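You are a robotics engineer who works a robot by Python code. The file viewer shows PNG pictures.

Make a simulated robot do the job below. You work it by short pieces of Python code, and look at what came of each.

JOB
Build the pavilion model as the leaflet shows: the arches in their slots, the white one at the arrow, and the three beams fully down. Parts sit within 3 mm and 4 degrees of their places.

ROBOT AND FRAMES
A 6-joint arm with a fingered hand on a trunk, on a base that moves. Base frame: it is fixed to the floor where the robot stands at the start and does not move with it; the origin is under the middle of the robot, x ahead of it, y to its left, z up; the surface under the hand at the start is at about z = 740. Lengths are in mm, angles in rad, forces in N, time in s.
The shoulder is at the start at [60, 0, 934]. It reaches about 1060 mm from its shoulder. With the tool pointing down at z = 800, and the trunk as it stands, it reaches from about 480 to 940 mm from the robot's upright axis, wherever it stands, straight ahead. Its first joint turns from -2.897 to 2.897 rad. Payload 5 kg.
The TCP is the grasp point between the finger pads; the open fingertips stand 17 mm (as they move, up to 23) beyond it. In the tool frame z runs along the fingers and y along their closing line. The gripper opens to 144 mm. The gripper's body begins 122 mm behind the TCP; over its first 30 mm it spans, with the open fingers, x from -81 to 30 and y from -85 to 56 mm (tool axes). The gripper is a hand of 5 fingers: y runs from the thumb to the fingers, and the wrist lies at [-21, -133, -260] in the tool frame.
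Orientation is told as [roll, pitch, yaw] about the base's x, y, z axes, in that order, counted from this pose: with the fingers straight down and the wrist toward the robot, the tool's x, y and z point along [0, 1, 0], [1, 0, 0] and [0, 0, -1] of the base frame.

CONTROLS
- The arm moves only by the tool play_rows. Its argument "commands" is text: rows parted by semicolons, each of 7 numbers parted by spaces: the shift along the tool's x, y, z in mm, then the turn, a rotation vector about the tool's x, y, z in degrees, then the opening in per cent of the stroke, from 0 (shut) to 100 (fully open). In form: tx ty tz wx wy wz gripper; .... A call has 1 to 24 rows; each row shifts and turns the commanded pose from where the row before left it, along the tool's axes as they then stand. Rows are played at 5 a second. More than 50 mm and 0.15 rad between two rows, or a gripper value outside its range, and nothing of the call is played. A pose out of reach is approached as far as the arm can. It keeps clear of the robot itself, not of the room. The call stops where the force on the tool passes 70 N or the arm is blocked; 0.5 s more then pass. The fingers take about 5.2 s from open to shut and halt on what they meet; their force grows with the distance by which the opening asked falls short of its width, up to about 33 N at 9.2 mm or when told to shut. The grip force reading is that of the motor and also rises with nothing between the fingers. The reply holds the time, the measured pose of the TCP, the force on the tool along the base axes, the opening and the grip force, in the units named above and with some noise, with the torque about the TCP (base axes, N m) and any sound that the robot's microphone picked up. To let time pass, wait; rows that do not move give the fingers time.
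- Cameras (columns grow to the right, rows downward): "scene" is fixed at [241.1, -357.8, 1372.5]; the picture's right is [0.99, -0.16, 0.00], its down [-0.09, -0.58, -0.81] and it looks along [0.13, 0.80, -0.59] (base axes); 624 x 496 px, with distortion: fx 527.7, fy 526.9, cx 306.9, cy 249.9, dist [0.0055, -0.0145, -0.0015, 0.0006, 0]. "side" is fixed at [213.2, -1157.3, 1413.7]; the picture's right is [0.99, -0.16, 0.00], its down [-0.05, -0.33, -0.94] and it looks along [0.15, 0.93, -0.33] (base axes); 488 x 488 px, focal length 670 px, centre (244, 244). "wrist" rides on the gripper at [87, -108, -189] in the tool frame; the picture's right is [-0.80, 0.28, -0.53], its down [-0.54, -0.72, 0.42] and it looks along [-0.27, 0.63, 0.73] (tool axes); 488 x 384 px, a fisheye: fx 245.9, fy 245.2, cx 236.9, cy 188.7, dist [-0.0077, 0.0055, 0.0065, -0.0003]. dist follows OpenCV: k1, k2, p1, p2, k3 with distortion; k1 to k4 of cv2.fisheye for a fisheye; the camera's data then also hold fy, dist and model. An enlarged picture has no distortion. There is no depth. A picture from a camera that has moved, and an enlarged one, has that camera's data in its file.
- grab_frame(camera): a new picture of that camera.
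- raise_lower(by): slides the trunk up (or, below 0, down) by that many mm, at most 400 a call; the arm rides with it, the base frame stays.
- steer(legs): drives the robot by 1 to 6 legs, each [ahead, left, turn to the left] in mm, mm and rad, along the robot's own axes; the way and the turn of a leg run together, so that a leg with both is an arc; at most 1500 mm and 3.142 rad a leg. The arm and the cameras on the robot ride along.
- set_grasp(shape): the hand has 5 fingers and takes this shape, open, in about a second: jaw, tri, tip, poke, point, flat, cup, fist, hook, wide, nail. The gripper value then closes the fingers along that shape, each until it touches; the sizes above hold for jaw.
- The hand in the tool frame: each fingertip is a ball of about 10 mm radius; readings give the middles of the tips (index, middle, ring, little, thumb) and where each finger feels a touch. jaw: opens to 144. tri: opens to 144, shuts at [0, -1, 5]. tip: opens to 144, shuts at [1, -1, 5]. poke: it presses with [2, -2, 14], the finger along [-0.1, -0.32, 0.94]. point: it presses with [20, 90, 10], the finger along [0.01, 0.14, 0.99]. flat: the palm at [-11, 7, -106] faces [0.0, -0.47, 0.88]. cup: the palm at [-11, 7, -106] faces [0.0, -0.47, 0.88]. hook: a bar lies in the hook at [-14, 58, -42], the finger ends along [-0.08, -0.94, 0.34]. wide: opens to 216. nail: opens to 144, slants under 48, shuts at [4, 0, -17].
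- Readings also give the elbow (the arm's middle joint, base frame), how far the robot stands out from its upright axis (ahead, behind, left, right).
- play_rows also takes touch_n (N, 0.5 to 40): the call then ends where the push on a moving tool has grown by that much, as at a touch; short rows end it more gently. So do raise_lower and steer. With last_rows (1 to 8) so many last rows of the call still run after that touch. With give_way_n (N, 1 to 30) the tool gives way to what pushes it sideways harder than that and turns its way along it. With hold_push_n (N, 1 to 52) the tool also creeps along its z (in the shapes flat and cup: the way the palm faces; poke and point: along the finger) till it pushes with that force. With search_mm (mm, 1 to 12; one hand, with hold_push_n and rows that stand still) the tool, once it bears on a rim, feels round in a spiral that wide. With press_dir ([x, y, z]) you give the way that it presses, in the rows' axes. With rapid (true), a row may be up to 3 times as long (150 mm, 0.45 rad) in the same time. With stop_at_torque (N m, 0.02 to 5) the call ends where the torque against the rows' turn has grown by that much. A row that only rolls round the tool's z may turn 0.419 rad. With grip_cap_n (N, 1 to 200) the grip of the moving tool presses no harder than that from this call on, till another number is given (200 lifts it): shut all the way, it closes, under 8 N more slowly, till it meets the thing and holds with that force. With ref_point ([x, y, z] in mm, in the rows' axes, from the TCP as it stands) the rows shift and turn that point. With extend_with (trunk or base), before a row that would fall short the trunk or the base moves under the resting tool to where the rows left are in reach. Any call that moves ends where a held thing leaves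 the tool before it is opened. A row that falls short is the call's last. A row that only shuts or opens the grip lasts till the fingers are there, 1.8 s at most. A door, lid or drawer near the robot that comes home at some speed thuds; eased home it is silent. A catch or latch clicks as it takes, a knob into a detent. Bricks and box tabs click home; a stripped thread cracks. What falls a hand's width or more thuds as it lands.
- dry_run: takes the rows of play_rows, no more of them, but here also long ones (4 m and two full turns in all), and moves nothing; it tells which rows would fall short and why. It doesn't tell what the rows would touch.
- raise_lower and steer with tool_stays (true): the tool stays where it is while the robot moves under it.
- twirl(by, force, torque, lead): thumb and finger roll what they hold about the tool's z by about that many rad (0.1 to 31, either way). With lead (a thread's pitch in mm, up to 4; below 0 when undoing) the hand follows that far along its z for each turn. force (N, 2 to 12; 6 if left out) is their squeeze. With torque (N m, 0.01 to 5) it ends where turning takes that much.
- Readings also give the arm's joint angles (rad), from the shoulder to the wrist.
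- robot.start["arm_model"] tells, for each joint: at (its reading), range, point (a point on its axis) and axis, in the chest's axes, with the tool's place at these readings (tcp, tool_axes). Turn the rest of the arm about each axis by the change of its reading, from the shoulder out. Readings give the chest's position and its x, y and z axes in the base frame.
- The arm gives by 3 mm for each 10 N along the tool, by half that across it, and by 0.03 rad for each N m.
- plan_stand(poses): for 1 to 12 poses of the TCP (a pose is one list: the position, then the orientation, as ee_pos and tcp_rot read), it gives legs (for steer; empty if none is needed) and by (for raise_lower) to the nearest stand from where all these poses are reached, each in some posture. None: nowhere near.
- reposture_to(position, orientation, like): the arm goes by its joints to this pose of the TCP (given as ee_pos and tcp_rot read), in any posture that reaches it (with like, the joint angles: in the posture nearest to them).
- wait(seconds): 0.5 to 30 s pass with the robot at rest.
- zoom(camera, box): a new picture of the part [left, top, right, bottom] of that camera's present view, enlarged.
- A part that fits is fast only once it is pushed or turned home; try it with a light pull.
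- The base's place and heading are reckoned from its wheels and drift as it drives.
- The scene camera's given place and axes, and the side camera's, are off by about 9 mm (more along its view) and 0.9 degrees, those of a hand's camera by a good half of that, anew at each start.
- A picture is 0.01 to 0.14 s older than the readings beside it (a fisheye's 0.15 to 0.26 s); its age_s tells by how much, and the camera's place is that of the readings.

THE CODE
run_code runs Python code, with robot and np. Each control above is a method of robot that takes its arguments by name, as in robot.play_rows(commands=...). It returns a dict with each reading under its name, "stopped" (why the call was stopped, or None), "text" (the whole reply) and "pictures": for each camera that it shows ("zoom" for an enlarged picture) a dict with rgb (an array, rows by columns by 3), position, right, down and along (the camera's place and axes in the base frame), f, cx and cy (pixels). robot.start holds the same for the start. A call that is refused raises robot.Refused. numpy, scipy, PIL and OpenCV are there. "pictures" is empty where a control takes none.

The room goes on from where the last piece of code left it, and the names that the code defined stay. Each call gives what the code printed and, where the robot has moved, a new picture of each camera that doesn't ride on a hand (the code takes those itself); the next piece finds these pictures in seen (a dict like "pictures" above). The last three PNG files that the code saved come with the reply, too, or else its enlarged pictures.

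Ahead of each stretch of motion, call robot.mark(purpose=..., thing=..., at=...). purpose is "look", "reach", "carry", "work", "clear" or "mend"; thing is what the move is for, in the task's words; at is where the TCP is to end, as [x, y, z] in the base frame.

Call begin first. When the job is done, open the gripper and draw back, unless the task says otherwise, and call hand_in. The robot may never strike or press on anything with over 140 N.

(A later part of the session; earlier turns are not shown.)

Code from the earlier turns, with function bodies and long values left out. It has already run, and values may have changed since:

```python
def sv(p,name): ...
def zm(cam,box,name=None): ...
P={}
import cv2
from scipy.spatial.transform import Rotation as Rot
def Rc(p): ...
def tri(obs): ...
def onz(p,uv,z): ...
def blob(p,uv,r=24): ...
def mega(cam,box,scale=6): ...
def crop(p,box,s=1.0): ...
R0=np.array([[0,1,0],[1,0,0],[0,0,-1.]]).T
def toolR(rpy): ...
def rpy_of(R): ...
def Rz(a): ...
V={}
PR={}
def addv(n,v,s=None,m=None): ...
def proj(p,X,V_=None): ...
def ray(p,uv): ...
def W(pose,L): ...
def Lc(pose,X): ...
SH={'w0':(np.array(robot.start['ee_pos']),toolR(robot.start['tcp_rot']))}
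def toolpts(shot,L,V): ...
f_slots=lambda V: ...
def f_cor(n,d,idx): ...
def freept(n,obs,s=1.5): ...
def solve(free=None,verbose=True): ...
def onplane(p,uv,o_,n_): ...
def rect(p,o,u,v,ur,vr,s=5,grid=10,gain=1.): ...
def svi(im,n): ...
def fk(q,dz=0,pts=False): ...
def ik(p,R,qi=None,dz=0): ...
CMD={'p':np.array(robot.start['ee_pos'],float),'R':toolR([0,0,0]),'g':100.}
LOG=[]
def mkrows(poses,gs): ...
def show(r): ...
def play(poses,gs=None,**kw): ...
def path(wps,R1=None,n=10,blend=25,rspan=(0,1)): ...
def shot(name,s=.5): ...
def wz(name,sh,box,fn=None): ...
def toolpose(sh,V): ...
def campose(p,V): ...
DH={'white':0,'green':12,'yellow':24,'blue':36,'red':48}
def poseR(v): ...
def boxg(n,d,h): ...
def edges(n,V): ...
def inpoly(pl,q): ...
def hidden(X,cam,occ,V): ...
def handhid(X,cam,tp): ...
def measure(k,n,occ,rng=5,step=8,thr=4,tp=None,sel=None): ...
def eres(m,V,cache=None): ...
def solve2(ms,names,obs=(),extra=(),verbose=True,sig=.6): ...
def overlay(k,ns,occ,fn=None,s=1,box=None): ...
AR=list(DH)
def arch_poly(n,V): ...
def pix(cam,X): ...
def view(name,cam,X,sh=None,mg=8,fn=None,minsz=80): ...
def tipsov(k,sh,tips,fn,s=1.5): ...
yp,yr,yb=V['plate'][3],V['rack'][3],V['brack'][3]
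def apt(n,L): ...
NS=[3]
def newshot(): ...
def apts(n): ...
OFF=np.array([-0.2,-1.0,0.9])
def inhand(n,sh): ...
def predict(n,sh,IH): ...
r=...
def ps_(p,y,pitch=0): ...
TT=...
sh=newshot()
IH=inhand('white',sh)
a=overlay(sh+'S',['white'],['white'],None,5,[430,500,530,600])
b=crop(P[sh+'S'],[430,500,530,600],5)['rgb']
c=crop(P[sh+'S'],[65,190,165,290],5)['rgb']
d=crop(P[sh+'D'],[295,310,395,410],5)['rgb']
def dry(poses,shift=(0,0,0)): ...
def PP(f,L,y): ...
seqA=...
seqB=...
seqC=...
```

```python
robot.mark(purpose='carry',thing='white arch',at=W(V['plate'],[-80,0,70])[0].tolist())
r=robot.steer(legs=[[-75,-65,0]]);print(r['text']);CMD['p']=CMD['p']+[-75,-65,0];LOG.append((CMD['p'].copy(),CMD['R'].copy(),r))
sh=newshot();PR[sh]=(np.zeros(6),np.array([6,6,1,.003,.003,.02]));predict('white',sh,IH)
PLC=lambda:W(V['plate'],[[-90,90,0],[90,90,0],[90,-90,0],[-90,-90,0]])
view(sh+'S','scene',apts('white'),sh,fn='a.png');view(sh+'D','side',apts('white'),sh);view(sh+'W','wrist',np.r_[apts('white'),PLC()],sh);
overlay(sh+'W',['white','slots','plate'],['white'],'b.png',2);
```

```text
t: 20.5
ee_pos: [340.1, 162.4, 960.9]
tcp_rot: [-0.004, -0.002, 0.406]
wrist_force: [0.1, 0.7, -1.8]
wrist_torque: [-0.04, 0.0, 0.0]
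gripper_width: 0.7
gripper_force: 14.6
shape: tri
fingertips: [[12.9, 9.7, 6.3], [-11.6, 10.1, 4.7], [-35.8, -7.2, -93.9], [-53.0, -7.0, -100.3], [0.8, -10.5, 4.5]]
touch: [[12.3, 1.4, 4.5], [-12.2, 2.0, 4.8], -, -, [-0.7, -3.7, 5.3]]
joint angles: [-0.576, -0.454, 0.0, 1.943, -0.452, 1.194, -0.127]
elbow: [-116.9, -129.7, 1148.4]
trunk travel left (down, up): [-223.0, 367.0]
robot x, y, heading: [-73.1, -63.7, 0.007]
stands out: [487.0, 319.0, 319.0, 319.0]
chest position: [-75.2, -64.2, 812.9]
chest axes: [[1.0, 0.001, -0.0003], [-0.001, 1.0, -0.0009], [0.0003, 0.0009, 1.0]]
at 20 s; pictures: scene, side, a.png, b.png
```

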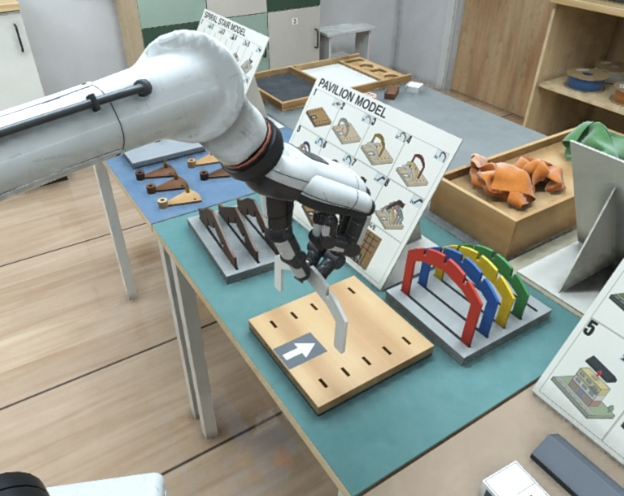

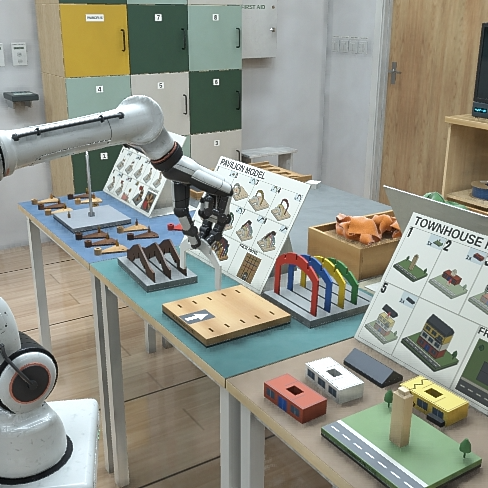

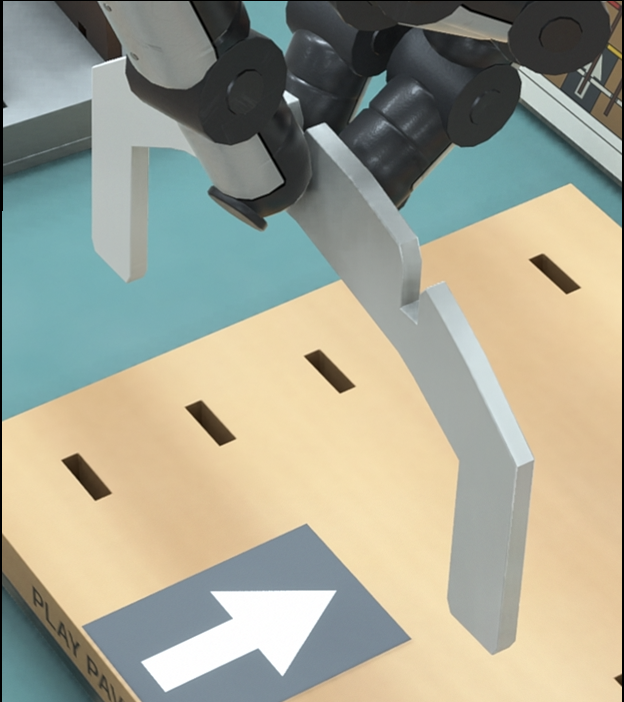

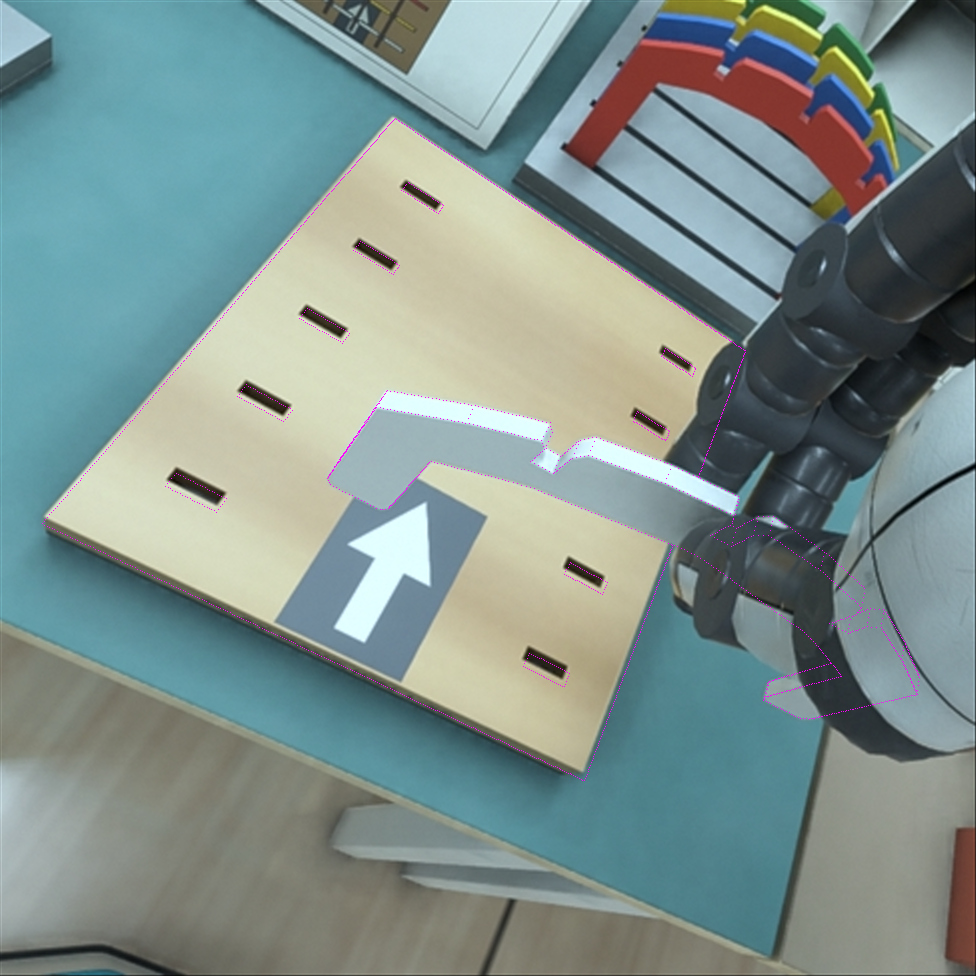

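```python
def sync(sh):
    t,R=toolpose(sh,V);print('actual-cmd',t-CMD['p'],np.degrees(Rot.from_matrix(R@CMD['R'].T).as_rotvec()));CMD['p'],CMD['R']=t.copy(),R.copy()
def newshot(s=(1,1,1,.003,.003,.004)):
    sh='w%d'%NS[0];NS[0]+=1;SH[sh]=(CMD['p'].copy(),CMD['R'].copy());addv(sh,np.zeros(6),s);return sh
def Hh(n): return V['aleg'][0]+DH[n]
def feet(n): return np.array([apt(n,[0,s*73,-Hh(n)]) for s in (1,-1)])
SLOT={'white':-80,'yellow':-40,'red':0,'blue':40,'green':80}
def rep(n):
    f=Lc(V['plate'],feet(n))-[[SLOT[n],73,0],[SLOT[n],-73,0]]
    print(n,'feet L',f[0],'R',f[1],'top',Lc(V['plate'],V[n][:3])[0]-[SLOT[n],0,0],'rpy',np.degrees(V[n][3:]-[0,0,V['plate'][3]]));return f
for it,rng in enumerate((6,3)):
    solve2([measure(sh+'W',n,['white'],rng=rng) for n in ('slots','plate')],[sh],verbose=False,sig=[2,.6][it])
predict('white',sh,IH)
for it,rng in enumerate((5,3)):
    M=[measure(sh+c,'white',['white'],rng=rng) for c in 'SDW']+[measure(sh+'W',n,['white'],rng=rng) for n in ('slots','plate')]
    solve2(M,[sh,'white'],verbose=it==1)
M5=M;sync(sh);IH=inhand('white',sh);print(IH[0],np.degrees(Rot.from_matrix(R0@IH[1]).as_euler('xyz')));rep('white')
def tool_for(n,h,lean=0.,dx=0.,roll=0.):
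    Ra=Rot.from_euler('xyz',[roll,lean,V['plate'][3]]).as_matrix();o=W(V['plate'],[SLOT[n]+dx,0,h])[0]+Ra@[0,0,Hh(n)]
    R=Ra@IH[1].T;return o-R@IH[0],R
def go(ps,gs=None,**kw):
    d=dry(ps)
    if not d.startswith('every'): raise RuntimeError(d)
    return play(ps,gs,**kw)
def locate(n,fn=True,first=6):
    global IH,sh,ML
    sh=newshot();predict(n,sh,IH);f=feet(n);s=W(V['plate'],[[SLOT[n],73,0],[SLOT[n],-73,0]]);occ=AR+['plate']
    view(sh+'S','scene',np.r_[apts(n),s],sh);view(sh+'D','side',np.r_[apts(n),s],sh);view(sh+'W','wrist',np.r_[apts(n),W(V['plate'],[[min(SLOT[n]+90,110),105,0],[max(SLOT[n]-50,-110),105,0],[max(SLOT[n]-50,-110),-105,0]])],sh)
    view(sh+'L','wrist',[f[0],s[0]],sh,mg=20);view(sh+'R','wrist',[f[1],s[1]],sh,mg=20)
    for rng,sg in ((6,2),(3,.6)): solve2([measure(sh+'W',m,occ,rng=rng) for m in ('slots','plate')],[sh],verbose=False,sig=sg)
    predict(n,sh,IH)
    for rng,sg in ([(first,3),(first*2//3,2)] if first>6 else [])+[(6,1.5),(4,.6),(2.5,.5)]:
        ML=[measure(sh+c,n,occ,rng=rng) for c in 'SDWLR']+[measure(sh+c,m,occ,rng=rng) for m in ('slots','plate') for c in 'WLR']
        solve2(ML,[sh,n],verbose=rng==2.5,sig=sg)
    print('slots in fixed cams',[round(float(np.median(abs(eres(measure(sh+c,'slots',occ,rng=3),V)))),2) for c in 'SD'])
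    sync(sh);IH=inhand(n,sh);print('in hand',IH[0],np.degrees(Rot.from_matrix(R0@IH[1]).as_euler('xyz')));e=rep(n)
    if fn:
        cr=lambda k,X:crop(P[k],[*(proj(P[k],X)[0]-61),*(proj(P[k],X)[0].astype(int)+61)],4)['rgb'][:488,:488]
        pad=lambda a:np.pad(a,((0,488-a.shape[0]),(0,488-a.shape[1]),(0,0)))
        svi(np.vstack([np.hstack([P[sh+'L']['rgb'],P[sh+'R']['rgb']]),np.hstack([pad(cr(sh+'S',s[0]+[0,0,4])),pad(cr(sh+'S',s[1]+[0,0,4]))])]),'a.png')
    return e
p,R=tool_for('white',6)
r=go(path([p+[0,0,45],p],R,n=12,blend=40,rspan=(0,.8)))
e=locate('white')
```

```text
w5 [-1.8094 -0.936   2.6285 -0.0058  0.0011 -0.0035] +- [0.1395 0.1687 0.2294 0.0008 0.0006 0.0007]
white [338.9491 161.4113 966.2701  -0.0078   0.0447   0.4293] +- [0.0358 0.1169 0.0944 0.0007 0.0005 0.0003]
[('w5S', 'white', 246, 0.2), ('w5D', 'white', 148, 0.18), ('w5W', 'white', 55, 0.24), ('w5W', 'slots', 24, 0.16), ('w5W', 'plate', 99, 0.2)]
actual-cmd [-1.01 -2.04  3.43] [-0.44  0.02 -0.14]
[-0.33  0.58 -2.74] [0.06 2.47 1.56]
white feet L [-11.16 -43.01 111.79] R [ -7.84 -42.96 112.93] top [ -5.51 -42.19 201.96] rpy [-0.45  2.56  1.28]
t 23.2 stopped: None
 ee [328.1, 205.2, 855.0] [0.004, -0.05, 0.385] | cmd [326.75 202.48 857.24] [0.0001, -0.0432, 0.3798]
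 F [0.0, 0.1, -0.6] T [-0.03, 0.0, -0.01] w 0.0 gf 14.9
 tips [[13.0, 9.5, 5.6], [-11.6, 10.1, 4.7], [-35.8, -7.2, -93.9], [-53.0, -7.0, -100.3], [0.6, -10.5, 4.4]] {'touch': [[12.8, 0.5, 6.1], [-12.2, 2.4, 4.8], None, None, [1.0, -3.1, 5.5]], "joints allow a turn about the tool's z of": [3.665, -2.269]}
w6 [ 1.0615  1.1408 -1.6124  0.0013 -0.0067  0.0034] +- [0.0512 0.078  0.0676 0.0007 0.0006 0.0003]
white [327.0323 203.5198 860.9128  -0.0064   0.0035   0.413 ] +- [0.0329 0.0741 0.0745 0.0007 0.0004 0.0002]
[('w6S', 'white', 175, 0.23), ('w6D', 'white', 135, 0.32), ('w6W', 'white', 61, 0.15), ('w6L', 'white', 95, 0.31), ('w6R', 'white', 1, 0.17), ('w6W', 'slots', 22, 0.19), ('w6L', 'slots', 30, 0.13), ('w6R', 'slots', 2, 0.02), ('w6W', 'plate', 89, 0.14), ('w6L', 'plate', 80, 0.11), ('w6R', 'plate', 53, 0.07)]
slots in fixed cams [0.21, 0.09]
actual-cmd [ 1.06  1.14 -1.61] [ 0.07 -0.38  0.19]
in hand [ 0.2  -0.5  -5.31] [-0.21  3.05  1.72]
white feet L [-0.54  0.62  6.45] R [0.35 0.62 7.38] top [ 0.22  1.19 96.6 ] rpy [-0.36  0.2   0.35]
at 23 s; pictures: scene, side, a.png
```

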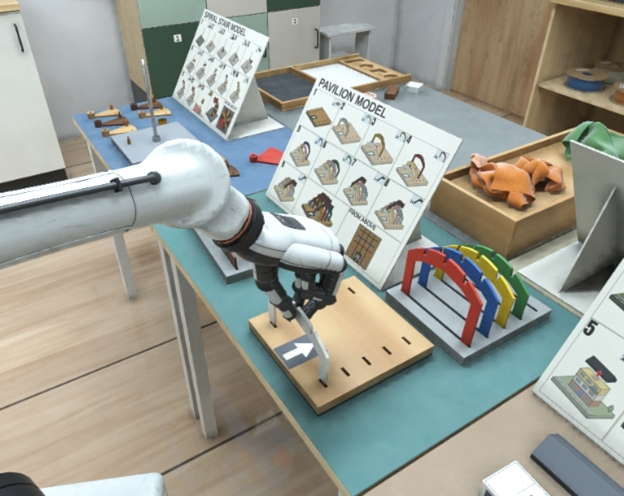

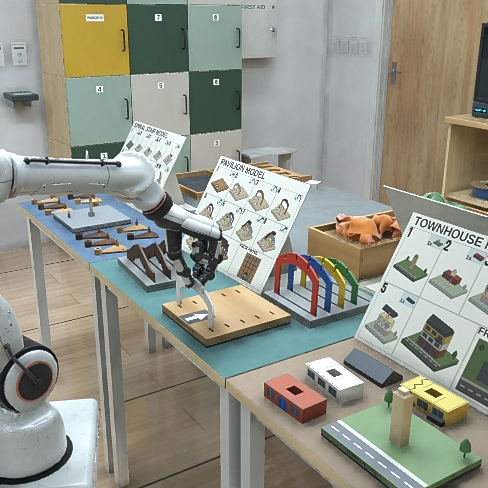

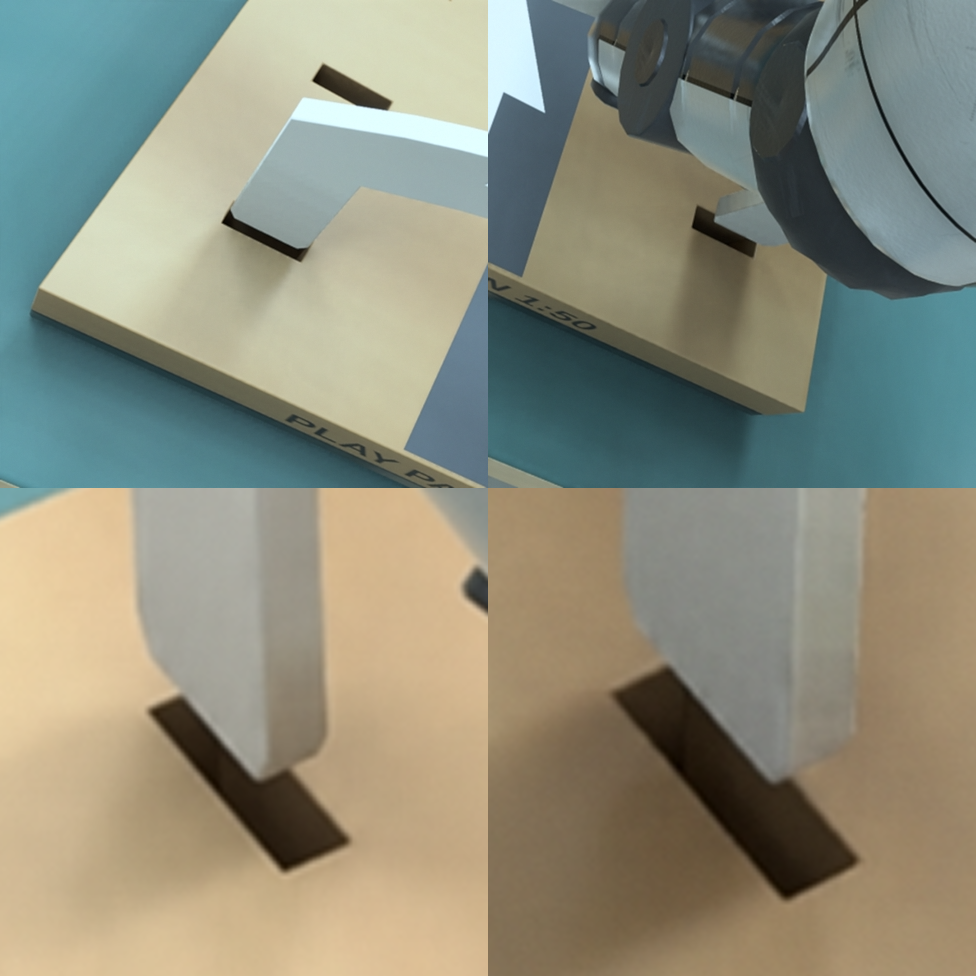

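```python
FAR=(np.array([0,0,-9000.]),np.eye(3))
def fitheld(n,sh,stages):
    global ML
    occ=AR+['plate']
    for rng,sg in stages:
        f=feet(n);s=W(V['plate'],[[SLOT[n],73,0],[SLOT[n],-73,0]])
        ML=[measure(sh+c,n,occ,rng=rng) for c in 'SDWL']+[measure(sh+c,m,occ,rng=rng,step=5 if m=='slots' else 20) for m in ('slots','plate') for c in 'WL']
        ML+=[measure(sh+'R',n,occ,rng=rng,step=4,tp=FAR,sel=lambda X:np.linalg.norm(X-f[1],axis=1)<11),measure(sh+'R','slots',occ,rng=rng,step=4,tp=FAR,sel=lambda X:np.linalg.norm(X-s[1],axis=1)<12),measure(sh+'R','plate',occ,rng=rng,step=20)]
        solve2(ML,[sh,n],verbose=(rng,sg)==stages[-1],sig=sg)
def locate(n,fn=True,first=6):
    global IH,sh
    sh=newshot();predict(n,sh,IH);f=feet(n);s=W(V['plate'],[[SLOT[n],73,0],[SLOT[n],-73,0]]);occ=AR+['plate']
    view(sh+'S','scene',np.r_[apts(n),s],sh);view(sh+'D','side',np.r_[apts(n),s],sh);view(sh+'W','wrist',np.r_[apts(n),W(V['plate'],[[min(SLOT[n]+90,110),105,0],[max(SLOT[n]-50,-110),105,0],[max(SLOT[n]-50,-110),-105,0]])],sh)
    view(sh+'L','wrist',[f[0],s[0]],sh,mg=20);view(sh+'R','wrist',[f[1],s[1]],sh,mg=20)
    for rng,sg in ([(first,4),(first*2//3,3)] if first>6 else [])+[(6,1.5),(4,.6)]: solve2([measure(sh+c,n,occ,rng=rng) for c in 'SD'],[n],verbose=False,sig=sg)
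    for rng,sg in ((5,2),(3,.6)): solve2([measure(sh+'W','slots',occ,rng=rng,step=3),measure(sh+'W','plate',occ,rng=rng,step=30)],[sh],verbose=False,sig=sg)
    fitheld(n,sh,[(6,1.5),(4,.6),(2.5,.5)])
    print('slots in fixed cams',[round(float(np.median(abs(eres(measure(sh+c,'slots',occ,rng=3),V)))),2) for c in 'SD'])
    sync(sh);IH=inhand(n,sh);print('in hand',IH[0],np.degrees(Rot.from_matrix(R0@IH[1]).as_euler('xyz')));e=rep(n)
    if fn:
        def cr(k,X):
            c=proj(P[k],X)[0].astype(int);return overlay(k,[n,'slots'],occ,None,4,[*(c-61),*(c+61)])
        svi(np.vstack([np.hstack([overlay(sh+c,[n,'slots'],occ) for c in 'LR']),np.hstack([cr(sh+'S',s[0]+[0,0,4]),cr(sh+'S',s[1]+[0,0,4])])]),'a.png')
    return e
fitheld('white',sh,[(4,.6),(2.5,.5)]);sync(sh);IH=inhand('white',sh);rep('white')
p,R=tool_for('white',1.2)
r=go(path([p],R,n=4))
e=locate('white')
```

```text
w6 [ 0.9118  1.2716 -1.56    0.0002 -0.0079  0.0026] +- [0.0543 0.0764 0.0715 0.0007 0.0006 0.0003]
white [327.0001 203.6622 860.8181  -0.0068   0.0028   0.4134] +- [0.0314 0.0725 0.0713 0.0007 0.0004 0.0002]
[('w6S', 'white', 175, 0.23), ('w6D', 'white', 135, 0.31), ('w6W', 'white', 61, 0.13), ('w6L', 'white', 95, 0.29), ('w6W', 'slots', 37, 0.16), ('w6L', 'slots', 48, 0.1), ('w6W', 'plate', 34, 0.15), ('w6L', 'plate', 32, 0.09), ('w6R', 'white', 15, 0.34), ('w6R', 'slots', 24, 0.13), ('w6R', 'plate', 21, 0.19)]
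actual-cmd [-0.15  0.13  0.05] [-0.06 -0.07 -0.04]
white feet L [-0.48  0.73  6.32] R [0.47 0.73 7.31] top [ 0.24  1.34 96.51] rpy [-0.39  0.16  0.37]
t 24.3 stopped: None
 ee [327.4, 202.9, 849.1] [0.01, -0.052, 0.377] | cmd [327.97 202.46 850.07] [0.0042, -0.0531, 0.3757]
 F [-0.1, -0.7, -0.4] T [0.02, -0.01, -0.02] w 0.0 gf 15.2
 tips [[13.0, 9.5, 5.6], [-11.6, 10.1, 4.7], [-35.8, -7.2, -93.9], [-53.0, -7.0, -100.3], [0.6, -10.5, 4.4]] {'touch': [[12.9, 1.7, 6.1], [-12.2, 2.3, 5.2], None, None, [1.3, -2.7, 5.5]], "joints allow a turn about the tool's z of": [3.665, -2.269]}
w7 [-0.1264 -0.0915 -0.0646  0.001  -0.006  -0.001 ] +- [0.0588 0.0774 0.0744 0.0007 0.0007 0.0003]
white [327.2496 202.2519 854.7215  -0.0001  -0.0046   0.3963] +- [0.0385 0.0778 0.0755 0.0008 0.0005 0.0003]
[('w7S', 'white', 164, 0.2), ('w7D', 'white', 132, 0.27), ('w7W', 'white', 60, 0.17), ('w7L', 'white', 94, 0.32), ('w7W', 'slots', 37, 0.14), ('w7L', 'slots', 51, 0.06), ('w7W', 'plate', 33, 0.14), ('w7L', 'plate', 32, 0.1), ('w7R', 'white', 15, 1.66), ('w7R', 'slots', 20, 0.18), ('w7R', 'plate', 21, 0.05)]
slots in fixed cams [0.25, 0.08]
actual-cmd [-0.13 -0.09 -0.06] [ 0.06 -0.35 -0.06]
in hand [ 0.13 -0.32 -4.74] [-0.1   3.13  1.23]
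white feet L [ 1.1  -0.07  0.71] R [-0.45 -0.06  0.72] top [-0.09 -0.06 90.41] rpy [-0.   -0.26 -0.61]
at 24 s; pictures: scene, side, a.png
```

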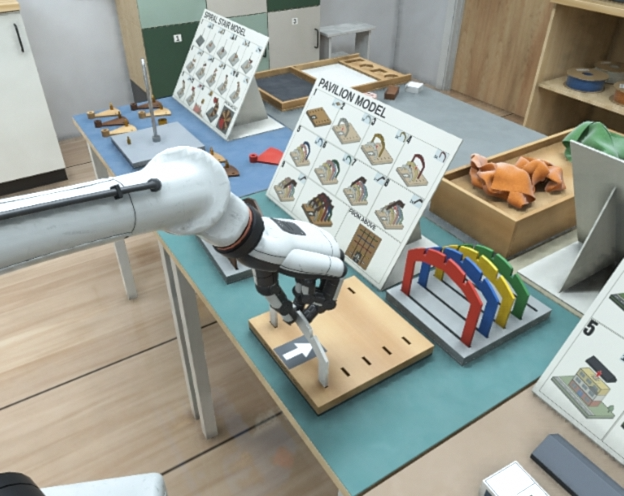

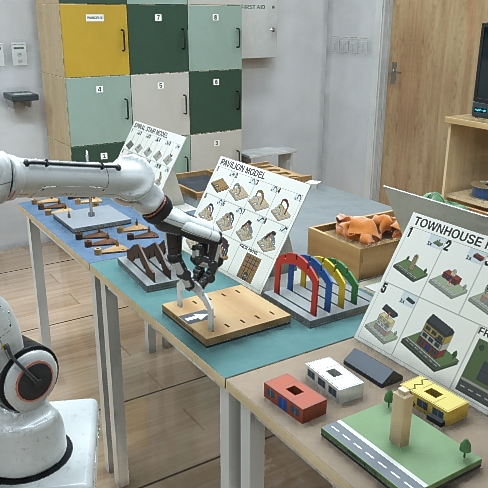

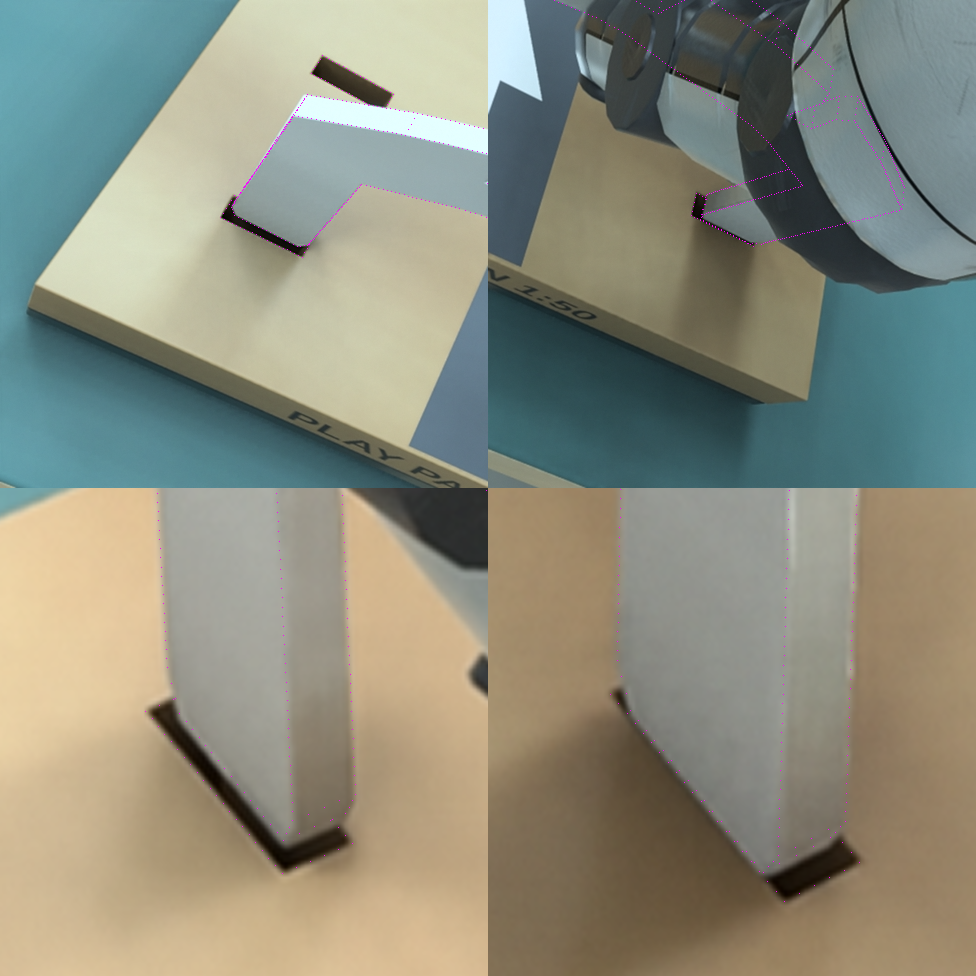

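```python
def align(p,q):
    s=q['f']/p['f'];return cv2.warpAffine(p['rgb'],np.array([[s,0,q['cx']-s*p['cx']],[0,s,q['cy']-s*p['cy']]]),q['rgb'].shape[1::-1],flags=cv2.INTER_CUBIC)
e=locate('white',fn=False)
rows=[]
for a,b in (('w6','w7'),('w7','w8')):
    o=[]
    for c in 'LR':
        A=align(P[a+c],P[b+c]).mean(2);B=P[b+c]['rgb'].mean(2);o.append(np.dstack([A,B,B]).astype(np.uint8))
    rows.append(np.hstack(o))
svi(np.vstack(rows),'a.png')
for k in ('w6L','w7W','w7L','w7R','w8L'): print(k,P[k]['position'],np.round(P[k]['along'],4).tolist(),P[k]['age_s'])
```

```text
w8 [-0.0276  0.0268 -0.0096 -0.0002 -0.0004 -0.0001] +- [0.0588 0.0773 0.0748 0.0007 0.0007 0.0003]
white [327.2438 202.2846 854.6974  -0.0004  -0.0046   0.3964] +- [0.0387 0.0777 0.0752 0.0008 0.0005 0.0002]
[('w8S', 'white', 165, 0.21), ('w8D', 'white', 133, 0.27), ('w8W', 'white', 59, 0.17), ('w8L', 'white', 94, 0.33), ('w8W', 'slots', 36, 0.16), ('w8L', 'slots', 51, 0.06), ('w8W', 'plate', 33, 0.13), ('w8L', 'plate', 32, 0.09), ('w8R', 'white', 15, 1.62), ('w8R', 'slots', 20, 0.17), ('w8R', 'plate', 21, 0.06)]
slots in fixed cams [0.27, 0.08]
actual-cmd [-0.03  0.03 -0.01] [-0.01 -0.02 -0.01]
in hand [ 0.12 -0.29 -4.73] [-0.1   3.14  1.24]
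white feet L [ 1.1  -0.07  0.67] R [-0.44 -0.06  0.72] top [-0.08 -0.03 90.39] rpy [-0.02 -0.26 -0.61]
w6L [ 186.6  242.8 1037.8] [0.7124, 0.0044, -0.7018] 0.219
w7W [ 186.4  240.5 1032.9] [0.714, 0.0047, -0.7001] 0.216
w7L [ 186.4  240.5 1032.9] [0.714, 0.0047, -0.7001] 0.216
w7R [ 186.4  240.5 1032.9] [0.714, 0.0047, -0.7001] 0.216
w8L [ 186.4  240.5 1032.9] [0.714, 0.0047, -0.7001] 0.216
at 24 s; pictures: a.png
```

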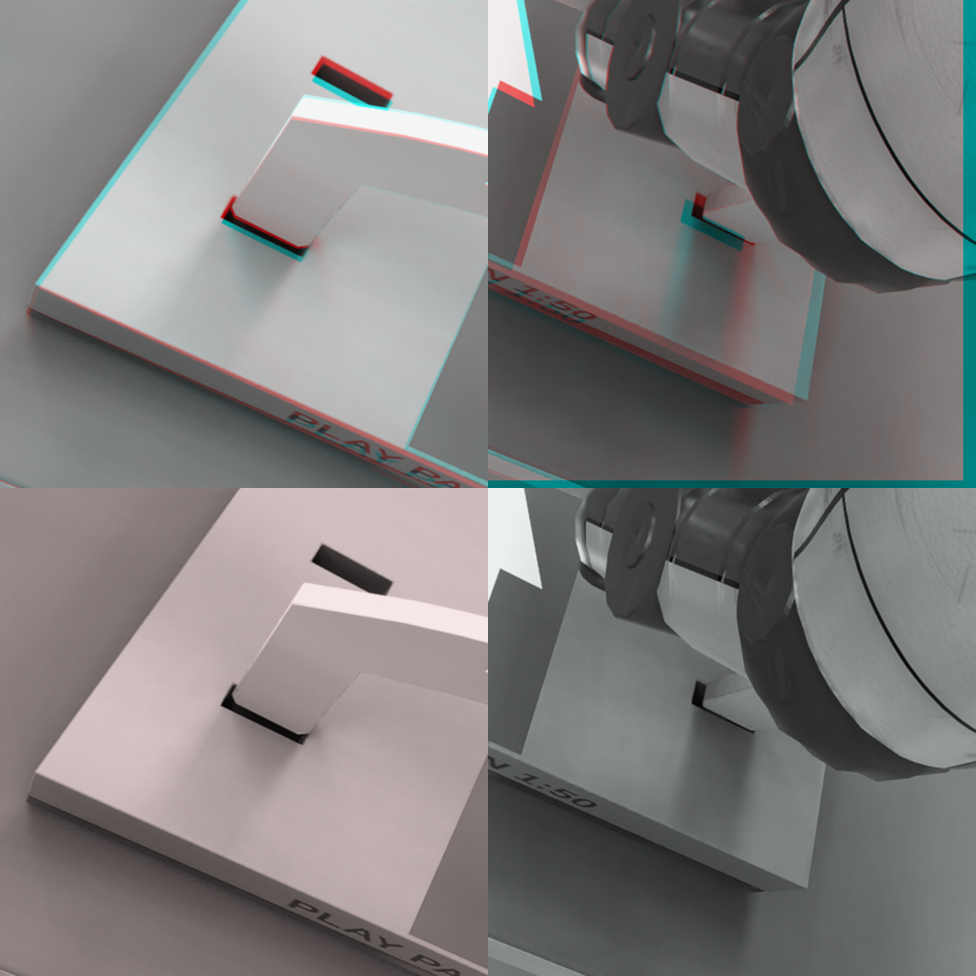

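```python
p,R=tool_for('white',0.6,lean=V['white'][4])
r=go(path([p],R,n=2))
e=locate('white')
```

```text
t 25.0 stopped: None
 ee [327.5, 202.4, 848.9] [0.012, -0.052, 0.386] | cmd [327.5  202.29 849.9 ] [0.003, -0.0593, 0.3852]
 F [0.4, 0.5, 0.3] T [-0.01, -0.02, 0.01] w 0.0 gf 14.8
 tips [[13.0, 9.5, 5.6], [-11.6, 10.1, 4.7], [-35.8, -7.2, -93.9], [-53.0, -7.0, -100.3], [0.6, -10.5, 4.4]] {'touch': [[13.2, 2.6, 6.2], [-12.6, 2.0, 4.8], None, None, [0.6, -3.3, 5.0]], "joints allow a turn about the tool's z of": [3.665, -2.269]}
w9 [-0.0593 -0.2602 -1.3266  0.0044  0.0014 -0.009 ] +- [0.0945 0.1035 0.1171 0.0011 0.0009 0.0005]
white [326.7897 201.8048 854.0422   0.0063  -0.0079   0.4036] +- [0.0426 0.0941 0.0897 0.0009 0.0006 0.0003]
[('w9S', 'white', 157, 0.25), ('w9D', 'white', 130, 0.28), ('w9W', 'white', 60, 0.26), ('w9L', 'white', 95, 0.23), ('w9W', 'slots', 35, 0.17), ('w9L', 'slots', 54, 0.12), ('w9W', 'plate', 33, 0.15), ('w9L', 'plate', 33, 0.18), ('w9R', 'white', 4, 2.38), ('w9R', 'slots', 19, 1.96), ('w9R', 'plate', 21, 0.14)]
slots in fixed cams [0.31, 0.07]
actual-cmd [-0.06 -0.26 -1.33] [ 0.25  0.08 -0.51]
in hand [ 0.07 -0.36 -5.5 ] [0.02 2.98 1.56]
white feet L [0.27 0.28 0.5 ] R [-0.21  0.28 -0.42] top [-0.69 -0.29 89.73] rpy [ 0.36 -0.45 -0.19]
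at 25 s; pictures: scene, side, a.png
```

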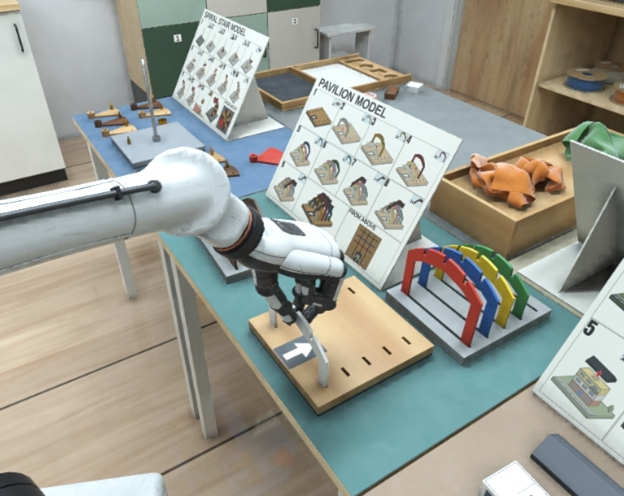

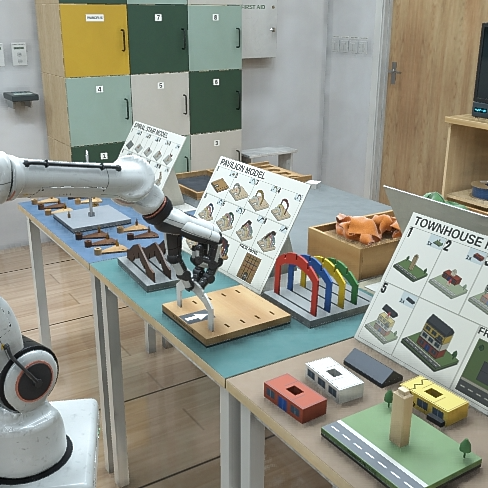

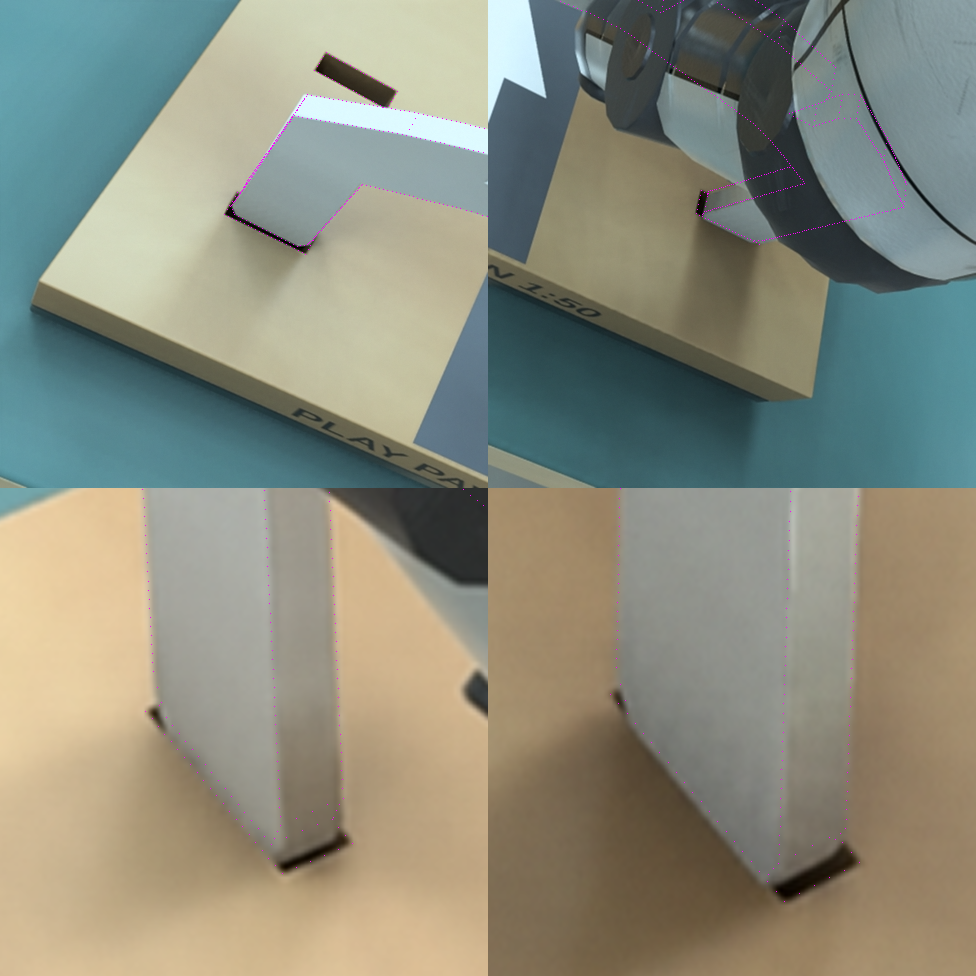

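```python
for rng,sg in [(5,1),(3,.6),(2.5,.5)]: solve2([measure(sh+c,'white',AR+['plate'],rng=rng) for c in 'SD'],['white'],verbose=rng<3,sig=sg)
rep('white')
r=robot.wait(seconds=0.5);show(r)
e=locate('white')
```

```text
white [326.7913 201.963  853.758   -0.004   -0.002    0.4033] +- [0.0386 0.1338 0.1156 0.0014 0.0007 0.0003]
[('w9S', 'white', 160, 0.2), ('w9D', 'white', 132, 0.19)]
white feet L [-0.18 -0.5  -0.54] R [-0.71 -0.5   0.05] top [-0.62 -0.14 89.45] rpy [-0.23 -0.12 -0.21]
t 25.5 stopped: None
 ee [327.5, 202.5, 849.0] [0.012, -0.052, 0.386] | cmd [327.44 202.03 848.57] [0.0076, -0.0597, 0.376]
 F [-0.4, -0.2, -0.8] T [0.0, 0.03, -0.01] w 0.0 gf 14.9
 tips [[13.0, 9.5, 5.6], [-11.6, 10.1, 4.7], [-35.8, -7.2, -93.9], [-53.0, -7.0, -100.3], [0.6, -10.5, 4.4]] {'mean force': [-0.12, -0.18, -0.29], 'touch': [[13.2, 1.8, 6.8], [-11.2, 2.1, 5.3], None, None, [1.4, -3.4, 5.3]]}
w10 [ 0.1893 -0.3057  0.0464 -0.0027  0.0058  0.0084] +- [0.0596 0.0776 0.0731 0.0008 0.0007 0.0003]
white [326.7028 201.9103 853.7731  -0.0035  -0.0031   0.4045] +- [0.0302 0.0821 0.0749 0.0008 0.0005 0.0002]
[('w10S', 'white', 164, 0.19), ('w10D', 'white', 132, 0.19), ('w10W', 'white', 57, 0.11), ('w10L', 'white', 88, 0.18), ('w10W', 'slots', 34, 0.14), ('w10L', 'slots', 51, 0.27), ('w10W', 'plate', 34, 0.21), ('w10L', 'plate', 33, 0.07), ('w10R', 'white', 15, 0.06), ('w10R', 'slots', 6, 0.17), ('w10R', 'plate', 21, 0.11)]
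slots in fixed cams [0.18, 0.07]
actual-cmd [ 0.19 -0.31  0.05] [-0.15  0.33  0.48]
in hand [ 0.56 -0.51 -5.18] [-0.55  2.88  1.13]
white feet L [-0.26 -0.47 -0.49] R [-0.63 -0.47  0.03] top [-0.72 -0.15 89.46] rpy [-0.2  -0.18 -0.14]
at 26 s; pictures: scene, side, a.png
```

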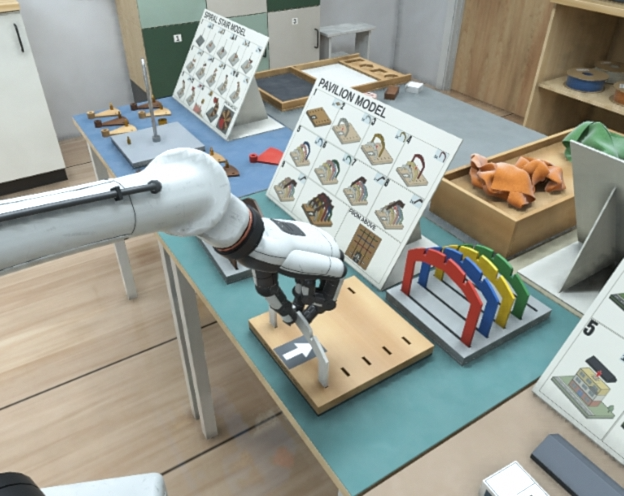

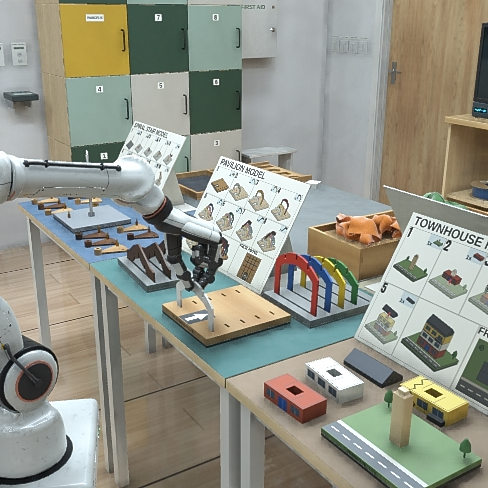

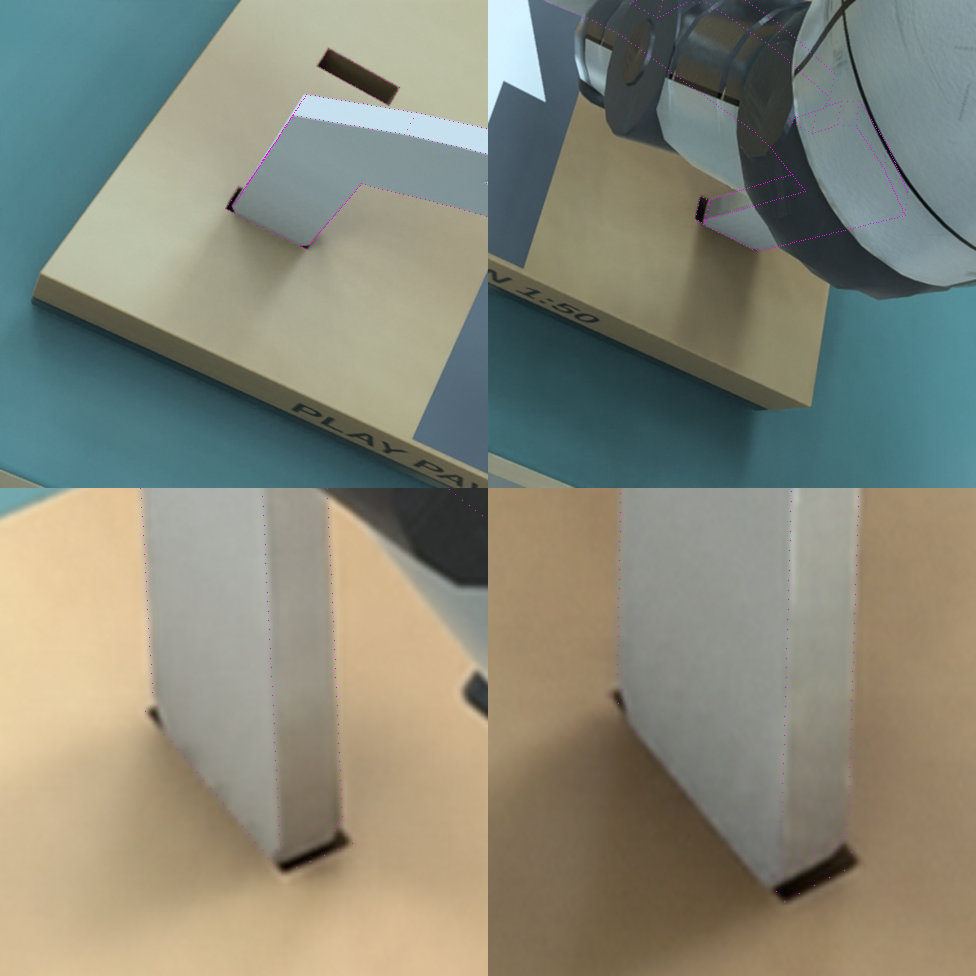

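```python
def hold(ps,k=2): return ps+[ps[-1]]*k
ro,le=V['white'][3],V['white'][4]
ps=[tool_for('white',h,lean=le,roll=ro,dx=0.05) for h in (-0.05,-0.2,-0.8,-2,-4,-6)]
r=go(hold(ps),touch_n=3)
e=locate('white')
```

```text
t 27.3 stopped: None
 ee [327.6, 203.1, 843.4] [0.012, -0.052, 0.386] | cmd [327.9  202.35 842.85] [0.0072, -0.0533, 0.3869]
 F [0.2, -0.6, -0.2] T [0.03, -0.01, 0.0] w 0.0 gf 14.9
 tips [[13.0, 9.5, 5.6], [-11.6, 10.1, 4.7], [-35.8, -7.2, -93.9], [-53.0, -7.0, -100.3], [0.6, -10.5, 4.4]] {'mean force': [0.31, 0.32, -0.43], 'touch': [[12.4, 1.0, 6.7], [-11.7, 2.1, 4.7], None, None, [1.7, -3.1, 4.9]], "joints allow a turn about the tool's z of": [3.665, -0.175]}
w11 [-0.4571  0.155   0.5881 -0.0005  0.0001 -0.0021] +- [0.0589 0.073  0.0828 0.0008 0.0007 0.0004]
white [326.4373 202.6587 848.6808  -0.0041  -0.0055   0.4064] +- [0.0415 0.0791 0.0812 0.0009 0.0007 0.0002]
[('w11S', 'white', 154, 0.21), ('w11D', 'white', 127, 0.2), ('w11W', 'white', 58, 0.14), ('w11L', 'white', 88, 0.19), ('w11W', 'slots', 36, 0.13), ('w11L', 'slots', 55, 0.21), ('w11W', 'plate', 36, 0.22), ('w11L', 'plate', 32, 0.08), ('w11R', 'white', 3, 0.32), ('w11R', 'slots', 18, 0.09), ('w11R', 'plate', 21, 0.15)]
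slots in fixed cams [0.26, 0.08]
actual-cmd [-0.46  0.15  0.59] [-0.03  0.01 -0.12]
in hand [ 0.55 -0.59 -5.28] [-0.56  2.73  1.22]
white feet L [-0.13  0.27 -5.62] R [-0.22  0.27 -5.02] top [-0.67  0.64 84.37] rpy [-0.23 -0.32 -0.03]
at 27 s; pictures: scene, side, a.png
```

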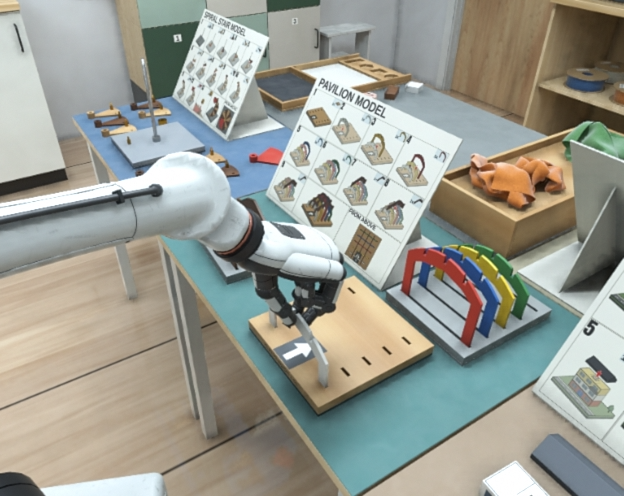

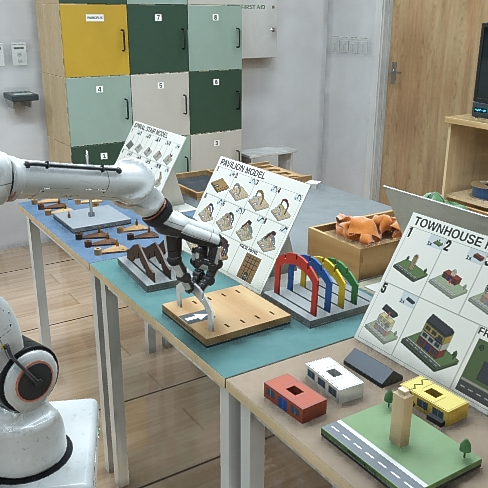

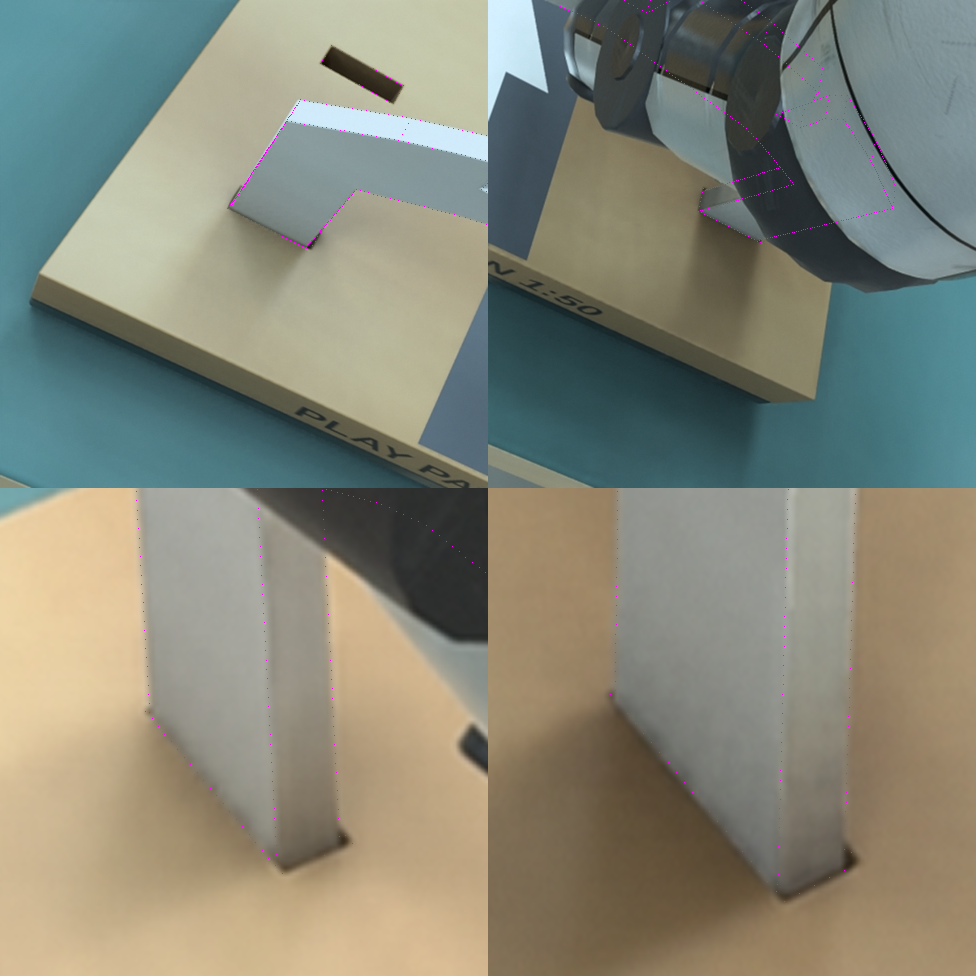

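```python
ps=[tool_for('white',h,lean=0,roll=0,dx=0.1) for h in (-7,-9.5,-12,-13.5,-14.5,-15.5,-16.3,-17.1,-17.8)]
r=go(hold(ps,1),touch_n=3)
if r['stopped']: CMD['p']=np.array(r['ee_pos'])+[-.1,-.5,0]
e=locate('white')
```

```text
t 29.8 stopped: stopped in row 10: the force on the tool changed by as much as was asked; the commanded pose now lies on the row's line, as far along as the tool got
 ee [329.2, 203.1, 834.2] [0.014, -0.045, 0.387] | cmd [328.37 202.24 830.96] [0.0107, -0.0474, 0.3853]
 F [0.1, 0.1, -0.1] T [-0.01, -0.03, 0.0] w 0.0 gf 14.9
 tips [[13.0, 9.5, 5.6], [-11.6, 10.1, 4.7], [-35.8, -7.2, -93.9], [-53.0, -7.0, -100.3], [0.6, -10.5, 4.4]] {'touch': [[12.5, 0.5, 5.2], [-12.8, 1.9, 4.8], None, None, [1.4, -2.0, 5.3]], "joints allow a turn about the tool's z of": [3.665, -0.175], 'stopped in row 10': "the force on the tool changed by as much as was asked; the commanded pose now lies on the row's line, as far along as the tool got"}
w12 [-0.156  -0.4754 -0.474  -0.0008  0.0049 -0.0006] +- [0.0612 0.0767 0.0753 0.0009 0.0009 0.0004]
white [328.0776 202.5255 838.4371   0.0001   0.008    0.4085] +- [0.0436 0.0794 0.0823 0.001  0.0007 0.0003]
[('w12S', 'white', 134, 0.19), ('w12D', 'white', 111, 0.2), ('w12W', 'white', 55, 0.18), ('w12L', 'white', 81, 0.16), ('w12W', 'slots', 34, 0.15), ('w12L', 'slots', 55, 0.2), ('w12W', 'plate', 34, 0.15), ('w12L', 'plate', 32, 0.1), ('w12R', 'slots', 14, 1.11), ('w12R', 'plate', 21, 0.1)]
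slots in fixed cams [0.26, 0.06]
actual-cmd [-0.16 -0.48 -0.47] [-0.05  0.28 -0.04]
in hand [ 0.75 -0.45 -4.73] [-0.62  2.91  1.34]
white feet L [ -0.05  -0.13 -15.56] R [  0.18  -0.13 -15.57] top [ 0.78 -0.13 74.13] rpy [0.   0.46 0.09]
at 30 s; pictures: scene, side, a.png
```

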